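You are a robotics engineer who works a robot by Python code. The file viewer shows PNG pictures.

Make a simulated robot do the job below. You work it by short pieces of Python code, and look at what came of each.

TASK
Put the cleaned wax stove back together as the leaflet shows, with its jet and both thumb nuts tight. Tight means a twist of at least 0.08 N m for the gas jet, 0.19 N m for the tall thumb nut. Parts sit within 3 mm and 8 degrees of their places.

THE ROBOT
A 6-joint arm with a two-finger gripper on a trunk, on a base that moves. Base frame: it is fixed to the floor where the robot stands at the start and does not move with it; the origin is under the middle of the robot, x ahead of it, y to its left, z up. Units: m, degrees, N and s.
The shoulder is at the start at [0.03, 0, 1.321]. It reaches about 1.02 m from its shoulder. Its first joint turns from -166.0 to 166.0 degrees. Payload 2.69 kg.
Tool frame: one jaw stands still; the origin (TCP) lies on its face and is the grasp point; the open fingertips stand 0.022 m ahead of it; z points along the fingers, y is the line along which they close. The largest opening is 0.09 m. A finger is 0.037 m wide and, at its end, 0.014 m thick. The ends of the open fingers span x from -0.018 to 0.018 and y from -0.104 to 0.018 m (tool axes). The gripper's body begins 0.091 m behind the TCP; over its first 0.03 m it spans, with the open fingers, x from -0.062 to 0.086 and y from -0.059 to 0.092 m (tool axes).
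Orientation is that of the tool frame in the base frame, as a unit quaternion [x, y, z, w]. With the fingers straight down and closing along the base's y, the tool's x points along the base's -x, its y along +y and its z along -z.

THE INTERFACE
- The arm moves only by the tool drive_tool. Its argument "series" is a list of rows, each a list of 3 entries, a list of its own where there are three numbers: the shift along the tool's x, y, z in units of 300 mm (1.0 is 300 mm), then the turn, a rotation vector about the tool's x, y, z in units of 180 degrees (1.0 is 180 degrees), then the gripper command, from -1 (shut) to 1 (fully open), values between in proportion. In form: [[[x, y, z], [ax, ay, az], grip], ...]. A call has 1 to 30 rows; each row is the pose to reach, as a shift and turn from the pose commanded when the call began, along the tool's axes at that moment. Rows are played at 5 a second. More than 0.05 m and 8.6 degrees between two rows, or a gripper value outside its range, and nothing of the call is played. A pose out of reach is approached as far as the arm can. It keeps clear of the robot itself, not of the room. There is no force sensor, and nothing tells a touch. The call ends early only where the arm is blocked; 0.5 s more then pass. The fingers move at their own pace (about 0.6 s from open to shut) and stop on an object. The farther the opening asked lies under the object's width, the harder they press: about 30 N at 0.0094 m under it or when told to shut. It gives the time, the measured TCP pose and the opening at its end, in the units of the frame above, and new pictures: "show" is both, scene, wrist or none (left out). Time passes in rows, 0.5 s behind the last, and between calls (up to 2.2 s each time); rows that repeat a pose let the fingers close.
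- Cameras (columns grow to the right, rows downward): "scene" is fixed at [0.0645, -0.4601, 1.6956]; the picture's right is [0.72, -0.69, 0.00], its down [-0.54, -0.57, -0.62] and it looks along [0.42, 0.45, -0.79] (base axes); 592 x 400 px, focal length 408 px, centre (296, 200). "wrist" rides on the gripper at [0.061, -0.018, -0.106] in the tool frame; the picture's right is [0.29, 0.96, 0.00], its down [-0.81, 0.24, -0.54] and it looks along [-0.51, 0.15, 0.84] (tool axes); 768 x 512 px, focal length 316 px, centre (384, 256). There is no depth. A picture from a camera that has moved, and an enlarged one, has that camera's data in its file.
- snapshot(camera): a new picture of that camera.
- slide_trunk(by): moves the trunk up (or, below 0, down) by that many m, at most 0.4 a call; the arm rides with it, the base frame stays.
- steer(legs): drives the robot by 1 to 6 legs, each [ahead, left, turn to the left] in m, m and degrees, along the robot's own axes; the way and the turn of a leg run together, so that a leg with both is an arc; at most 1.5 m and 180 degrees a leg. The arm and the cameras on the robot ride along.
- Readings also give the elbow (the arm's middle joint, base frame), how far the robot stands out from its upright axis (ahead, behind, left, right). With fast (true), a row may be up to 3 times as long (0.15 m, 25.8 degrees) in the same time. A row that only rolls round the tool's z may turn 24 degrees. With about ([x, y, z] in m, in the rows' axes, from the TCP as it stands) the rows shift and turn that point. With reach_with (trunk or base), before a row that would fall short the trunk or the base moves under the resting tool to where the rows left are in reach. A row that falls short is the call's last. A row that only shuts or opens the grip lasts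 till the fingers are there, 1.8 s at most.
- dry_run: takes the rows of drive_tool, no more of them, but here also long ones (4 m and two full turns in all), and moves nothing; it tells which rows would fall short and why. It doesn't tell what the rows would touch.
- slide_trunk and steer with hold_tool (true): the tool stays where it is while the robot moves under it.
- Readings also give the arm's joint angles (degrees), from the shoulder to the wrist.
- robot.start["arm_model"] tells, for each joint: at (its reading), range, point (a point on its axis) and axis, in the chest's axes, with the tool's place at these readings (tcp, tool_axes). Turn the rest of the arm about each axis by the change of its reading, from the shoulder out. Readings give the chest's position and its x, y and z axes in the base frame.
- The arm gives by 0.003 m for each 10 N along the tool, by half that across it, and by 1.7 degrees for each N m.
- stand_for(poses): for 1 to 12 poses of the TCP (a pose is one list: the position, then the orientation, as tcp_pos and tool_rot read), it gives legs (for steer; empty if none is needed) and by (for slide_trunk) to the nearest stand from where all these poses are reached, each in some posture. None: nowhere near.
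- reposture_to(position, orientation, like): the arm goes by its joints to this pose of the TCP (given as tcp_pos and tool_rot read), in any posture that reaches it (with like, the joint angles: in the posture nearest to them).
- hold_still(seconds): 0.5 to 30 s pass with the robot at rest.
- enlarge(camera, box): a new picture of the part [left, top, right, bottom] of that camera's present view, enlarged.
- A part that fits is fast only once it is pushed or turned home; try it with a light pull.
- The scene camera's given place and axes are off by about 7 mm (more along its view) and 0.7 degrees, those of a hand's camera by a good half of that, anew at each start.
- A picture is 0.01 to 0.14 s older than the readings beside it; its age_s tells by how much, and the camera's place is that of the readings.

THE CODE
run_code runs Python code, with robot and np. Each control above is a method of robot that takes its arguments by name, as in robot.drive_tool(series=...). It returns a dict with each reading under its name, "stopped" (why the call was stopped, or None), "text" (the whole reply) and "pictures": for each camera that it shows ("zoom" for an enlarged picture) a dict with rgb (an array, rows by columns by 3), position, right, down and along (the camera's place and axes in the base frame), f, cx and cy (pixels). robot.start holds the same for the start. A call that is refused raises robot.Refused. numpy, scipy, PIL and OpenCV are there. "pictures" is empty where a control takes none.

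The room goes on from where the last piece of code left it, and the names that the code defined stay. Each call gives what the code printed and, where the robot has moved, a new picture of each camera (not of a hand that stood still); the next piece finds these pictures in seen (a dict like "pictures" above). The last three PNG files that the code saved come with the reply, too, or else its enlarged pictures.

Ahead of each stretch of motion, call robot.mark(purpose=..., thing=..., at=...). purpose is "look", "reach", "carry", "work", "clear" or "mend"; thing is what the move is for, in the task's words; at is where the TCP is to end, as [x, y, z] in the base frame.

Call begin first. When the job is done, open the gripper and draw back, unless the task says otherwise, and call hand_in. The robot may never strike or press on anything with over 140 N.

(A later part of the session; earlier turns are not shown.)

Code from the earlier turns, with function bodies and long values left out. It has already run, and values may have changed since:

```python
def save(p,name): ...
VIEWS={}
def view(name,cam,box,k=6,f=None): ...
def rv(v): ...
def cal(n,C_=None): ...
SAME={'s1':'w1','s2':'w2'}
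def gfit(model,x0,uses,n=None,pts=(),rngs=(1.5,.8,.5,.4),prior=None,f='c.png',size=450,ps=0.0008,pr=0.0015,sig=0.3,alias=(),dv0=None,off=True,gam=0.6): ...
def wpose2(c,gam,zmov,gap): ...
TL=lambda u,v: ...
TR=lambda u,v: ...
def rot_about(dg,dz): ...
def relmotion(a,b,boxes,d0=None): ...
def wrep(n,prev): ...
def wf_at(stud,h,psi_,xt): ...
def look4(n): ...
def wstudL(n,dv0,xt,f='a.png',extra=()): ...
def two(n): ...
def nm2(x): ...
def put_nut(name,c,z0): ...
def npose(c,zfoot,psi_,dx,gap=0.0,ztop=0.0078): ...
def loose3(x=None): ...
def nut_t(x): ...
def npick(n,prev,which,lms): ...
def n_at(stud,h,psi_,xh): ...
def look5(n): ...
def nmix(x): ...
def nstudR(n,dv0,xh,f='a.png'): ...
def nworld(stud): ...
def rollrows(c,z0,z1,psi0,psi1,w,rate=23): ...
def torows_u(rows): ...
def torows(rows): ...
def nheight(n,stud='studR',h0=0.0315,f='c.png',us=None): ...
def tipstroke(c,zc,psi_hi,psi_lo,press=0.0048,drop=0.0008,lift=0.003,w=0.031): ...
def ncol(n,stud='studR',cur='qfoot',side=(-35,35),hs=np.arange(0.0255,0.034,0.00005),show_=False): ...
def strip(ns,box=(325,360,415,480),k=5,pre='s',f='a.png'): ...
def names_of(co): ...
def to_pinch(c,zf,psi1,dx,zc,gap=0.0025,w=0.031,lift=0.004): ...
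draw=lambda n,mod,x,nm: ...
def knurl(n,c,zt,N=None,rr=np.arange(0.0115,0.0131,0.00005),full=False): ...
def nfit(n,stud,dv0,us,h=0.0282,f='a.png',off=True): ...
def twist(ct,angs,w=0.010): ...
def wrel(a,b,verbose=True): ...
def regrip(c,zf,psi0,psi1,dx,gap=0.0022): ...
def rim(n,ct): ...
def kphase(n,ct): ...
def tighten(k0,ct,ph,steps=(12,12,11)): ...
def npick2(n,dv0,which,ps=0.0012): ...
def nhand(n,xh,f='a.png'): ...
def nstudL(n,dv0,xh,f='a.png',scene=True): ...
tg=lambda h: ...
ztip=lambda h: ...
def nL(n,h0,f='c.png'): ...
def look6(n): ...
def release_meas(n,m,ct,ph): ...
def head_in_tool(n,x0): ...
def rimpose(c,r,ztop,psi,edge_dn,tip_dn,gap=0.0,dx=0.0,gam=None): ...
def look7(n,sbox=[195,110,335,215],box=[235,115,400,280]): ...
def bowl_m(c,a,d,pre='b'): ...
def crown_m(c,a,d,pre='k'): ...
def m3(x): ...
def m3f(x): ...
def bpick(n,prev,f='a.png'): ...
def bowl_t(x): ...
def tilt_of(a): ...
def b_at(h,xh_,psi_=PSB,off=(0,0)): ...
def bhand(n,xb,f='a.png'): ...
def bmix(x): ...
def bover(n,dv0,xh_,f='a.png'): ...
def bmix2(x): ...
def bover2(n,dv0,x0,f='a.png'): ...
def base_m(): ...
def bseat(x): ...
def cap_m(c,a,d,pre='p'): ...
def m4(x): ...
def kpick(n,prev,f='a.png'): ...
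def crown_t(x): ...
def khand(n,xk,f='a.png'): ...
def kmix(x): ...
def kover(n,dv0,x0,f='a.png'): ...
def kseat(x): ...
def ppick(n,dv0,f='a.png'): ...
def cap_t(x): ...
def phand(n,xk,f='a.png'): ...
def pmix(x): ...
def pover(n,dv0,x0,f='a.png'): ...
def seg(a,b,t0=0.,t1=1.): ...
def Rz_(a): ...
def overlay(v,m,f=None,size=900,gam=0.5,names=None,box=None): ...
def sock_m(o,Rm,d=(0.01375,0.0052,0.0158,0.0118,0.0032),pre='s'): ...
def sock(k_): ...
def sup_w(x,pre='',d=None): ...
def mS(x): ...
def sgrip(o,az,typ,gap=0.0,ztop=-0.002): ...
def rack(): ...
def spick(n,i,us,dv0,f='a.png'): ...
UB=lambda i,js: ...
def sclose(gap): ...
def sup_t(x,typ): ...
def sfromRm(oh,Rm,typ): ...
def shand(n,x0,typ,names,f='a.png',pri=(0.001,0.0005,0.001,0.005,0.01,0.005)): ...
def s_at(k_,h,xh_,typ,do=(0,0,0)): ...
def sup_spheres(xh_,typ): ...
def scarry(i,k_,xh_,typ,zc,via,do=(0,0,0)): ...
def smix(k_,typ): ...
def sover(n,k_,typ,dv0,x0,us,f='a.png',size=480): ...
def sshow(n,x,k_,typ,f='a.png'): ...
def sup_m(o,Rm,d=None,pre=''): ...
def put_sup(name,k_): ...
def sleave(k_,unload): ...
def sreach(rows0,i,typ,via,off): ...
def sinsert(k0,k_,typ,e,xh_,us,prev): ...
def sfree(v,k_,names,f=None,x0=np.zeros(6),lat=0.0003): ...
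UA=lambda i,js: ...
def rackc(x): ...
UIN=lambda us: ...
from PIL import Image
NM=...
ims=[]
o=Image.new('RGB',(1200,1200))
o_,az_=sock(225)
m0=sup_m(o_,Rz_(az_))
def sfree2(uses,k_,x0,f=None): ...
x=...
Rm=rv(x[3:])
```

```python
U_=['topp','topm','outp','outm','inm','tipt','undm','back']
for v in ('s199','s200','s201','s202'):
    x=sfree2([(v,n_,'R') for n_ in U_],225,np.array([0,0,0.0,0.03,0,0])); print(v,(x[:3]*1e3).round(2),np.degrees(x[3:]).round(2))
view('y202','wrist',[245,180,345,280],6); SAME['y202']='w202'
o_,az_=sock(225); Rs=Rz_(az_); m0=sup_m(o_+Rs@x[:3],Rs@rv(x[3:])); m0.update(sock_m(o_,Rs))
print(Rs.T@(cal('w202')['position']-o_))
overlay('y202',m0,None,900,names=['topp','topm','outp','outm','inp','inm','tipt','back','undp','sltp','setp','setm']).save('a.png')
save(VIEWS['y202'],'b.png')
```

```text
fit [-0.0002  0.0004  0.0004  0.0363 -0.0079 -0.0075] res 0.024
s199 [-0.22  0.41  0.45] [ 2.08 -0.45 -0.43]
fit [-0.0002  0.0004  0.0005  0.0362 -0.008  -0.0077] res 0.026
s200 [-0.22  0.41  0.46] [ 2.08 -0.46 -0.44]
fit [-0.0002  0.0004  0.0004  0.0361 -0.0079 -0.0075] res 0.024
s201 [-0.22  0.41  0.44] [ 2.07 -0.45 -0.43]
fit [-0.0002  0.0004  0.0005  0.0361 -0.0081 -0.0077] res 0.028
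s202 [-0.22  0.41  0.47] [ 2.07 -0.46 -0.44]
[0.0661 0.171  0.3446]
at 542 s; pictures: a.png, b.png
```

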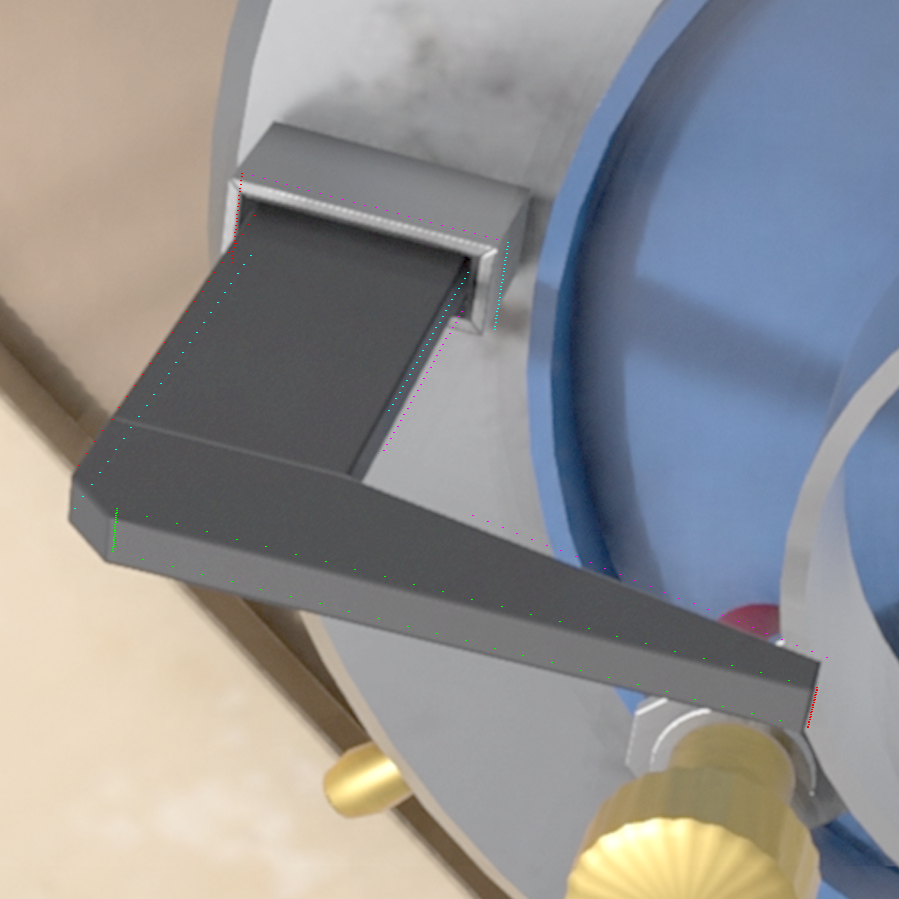

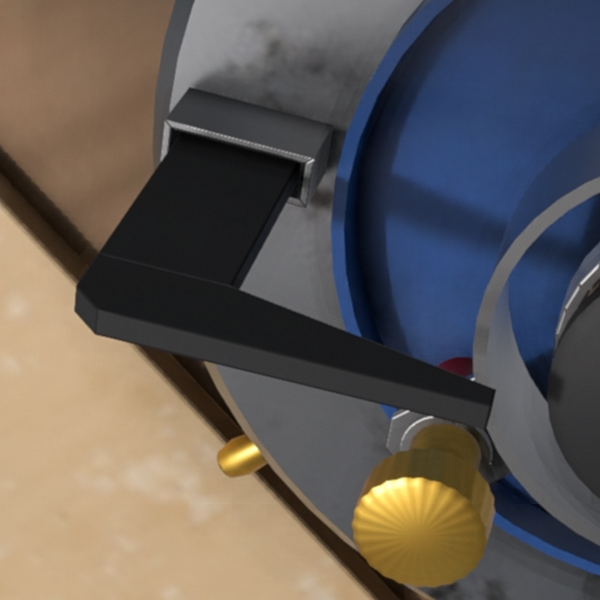

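```python
ks=[k for k in VIEWS if k.startswith('s') and k[1:].isdigit() and 170<=int(k[1:])<=202 and VIEWS[k]['rgb'].shape==VIEWS['s202']['rgb'].shape]
print(ks)
a=VIEWS['s202']['rgb'].astype(float)
boxes={'cap':(235,265,360,385),'near nut':(325,378,400,490),'far nut':(203,205,262,250),'knob':(82,420,150,495)}
for k in ks:
    b=VIEWS[k]['rgb'].astype(float)
    print(k,{n:round(float(np.median(np.abs(a[t:bt,l:r]-b[t:bt,l:r]))),1) for n,(l,t,r,bt) in boxes.items()})
r=robot.enlarge(camera='scene',box=[212,135,288,205]); Image.fromarray(r['pictures']['zoom']['rgb']).save('a.png')
```

```text
['s170', 's174', 's175', 's179', 's180', 's181', 's184', 's185', 's186', 's189', 's190', 's191', 's194', 's195', 's196', 's199', 's200', 's201', 's202']
s170 {'cap': 11.0, 'near nut': 2.0, 'far nut': 3.0, 'knob': 4.0}
s174 {'cap': 21.0, 'near nut': 2.0, 'far nut': 3.0, 'knob': 4.0}
s175 {'cap': 18.0, 'near nut': 2.0, 'far nut': 3.0, 'knob': 3.0}
s179 {'cap': 16.0, 'near nut': 2.0, 'far nut': 4.0, 'knob': 5.0}
s180 {'cap': 16.0, 'near nut': 2.0, 'far nut': 3.0, 'knob': 5.0}
s181 {'cap': 16.0, 'near nut': 2.0, 'far nut': 3.0, 'knob': 5.0}
s184 {'cap': 15.0, 'near nut': 14.0, 'far nut': 6.0, 'knob': 7.0}
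s185 {'cap': 15.0, 'near nut': 15.0, 'far nut': 6.0, 'knob': 7.0}
s186 {'cap': 15.0, 'near nut': 15.0, 'far nut': 7.0, 'knob': 7.0}
s189 {'cap': 7.0, 'near nut': 2.0, 'far nut': 4.0, 'knob': 3.0}
s190 {'cap': 7.0, 'near nut': 1.0, 'far nut': 4.0, 'knob': 3.0}
s191 {'cap': 7.0, 'near nut': 2.0, 'far nut': 4.0, 'knob': 3.0}
s194 {'cap': 22.0, 'near nut': 10.0, 'far nut': 64.0, 'knob': 4.0}
s195 {'cap': 29.0, 'near nut': 12.0, 'far nut': 56.0, 'knob': 3.0}
s196 {'cap': 34.0, 'near nut': 15.0, 'far nut': 42.0, 'knob': 3.0}
s199 {'cap': 3.0, 'near nut': 4.0, 'far nut': 3.0, 'knob': 2.0}
s200 {'cap': 3.0, 'near nut': 4.0, 'far nut': 3.0, 'knob': 3.0}
s201 {'cap': 4.0, 'near nut': 5.0, 'far nut': 3.0, 'knob': 3.0}
s202 {'cap': 0.0, 'near nut': 0.0, 'far nut': 0.0, 'knob': 0.0}
at 542 s; pictures: a.png
```

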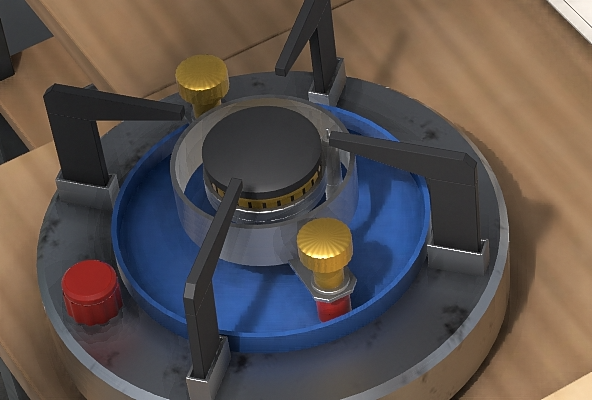

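```python
o=Image.new('RGB',(1800,600))
for i,k in enumerate(('s181','s191','s202')):
    im=Image.fromarray(VIEWS[k]['rgb']).crop((190,235,400,445)).resize((600,600),Image.LANCZOS)
    arr=(255*(np.asarray(im)/255.)**0.65).astype(np.uint8); o.paste(Image.fromarray(arr),(i*600,0))
o.save('a.png')
```

```text
at 542 s; pictures: a.png
```

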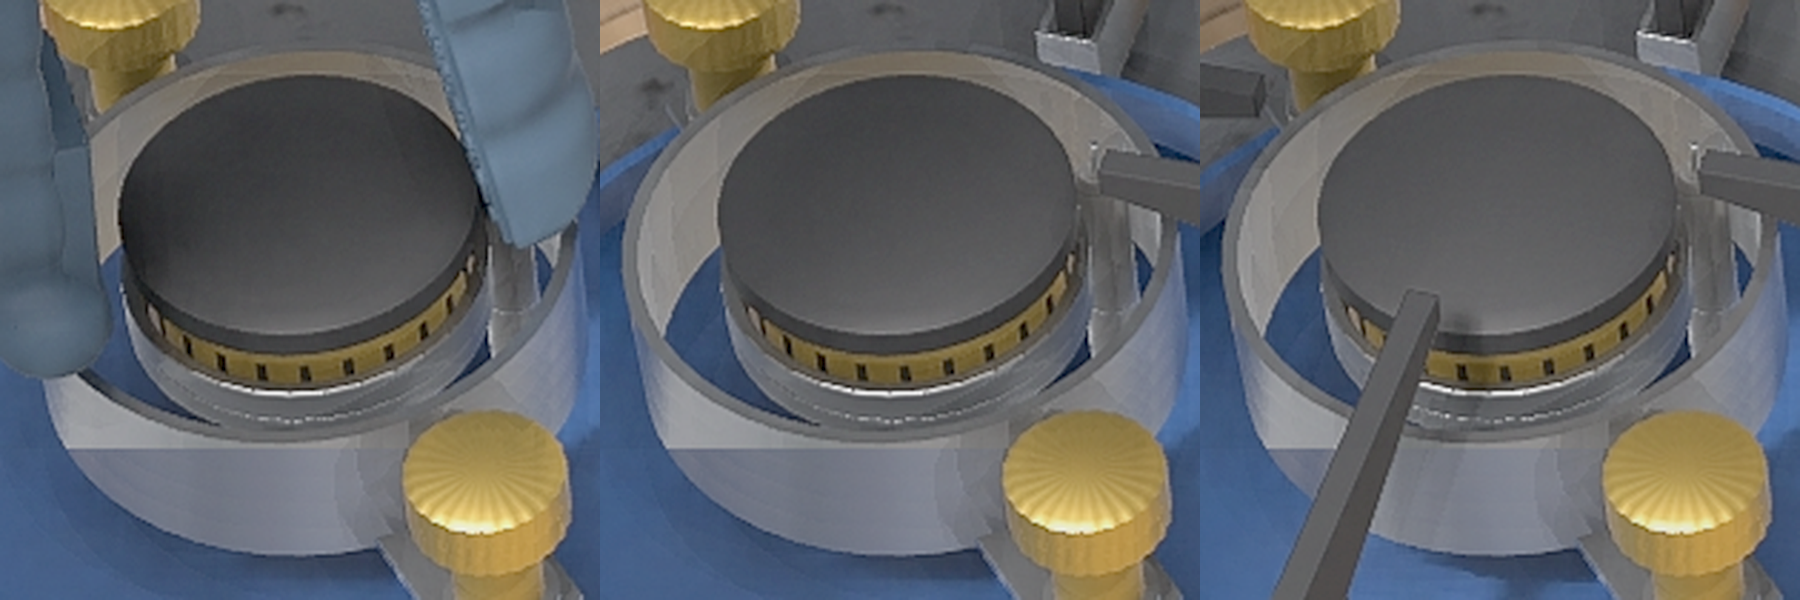

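Request:
hand_in()

```text
Handed in.
```

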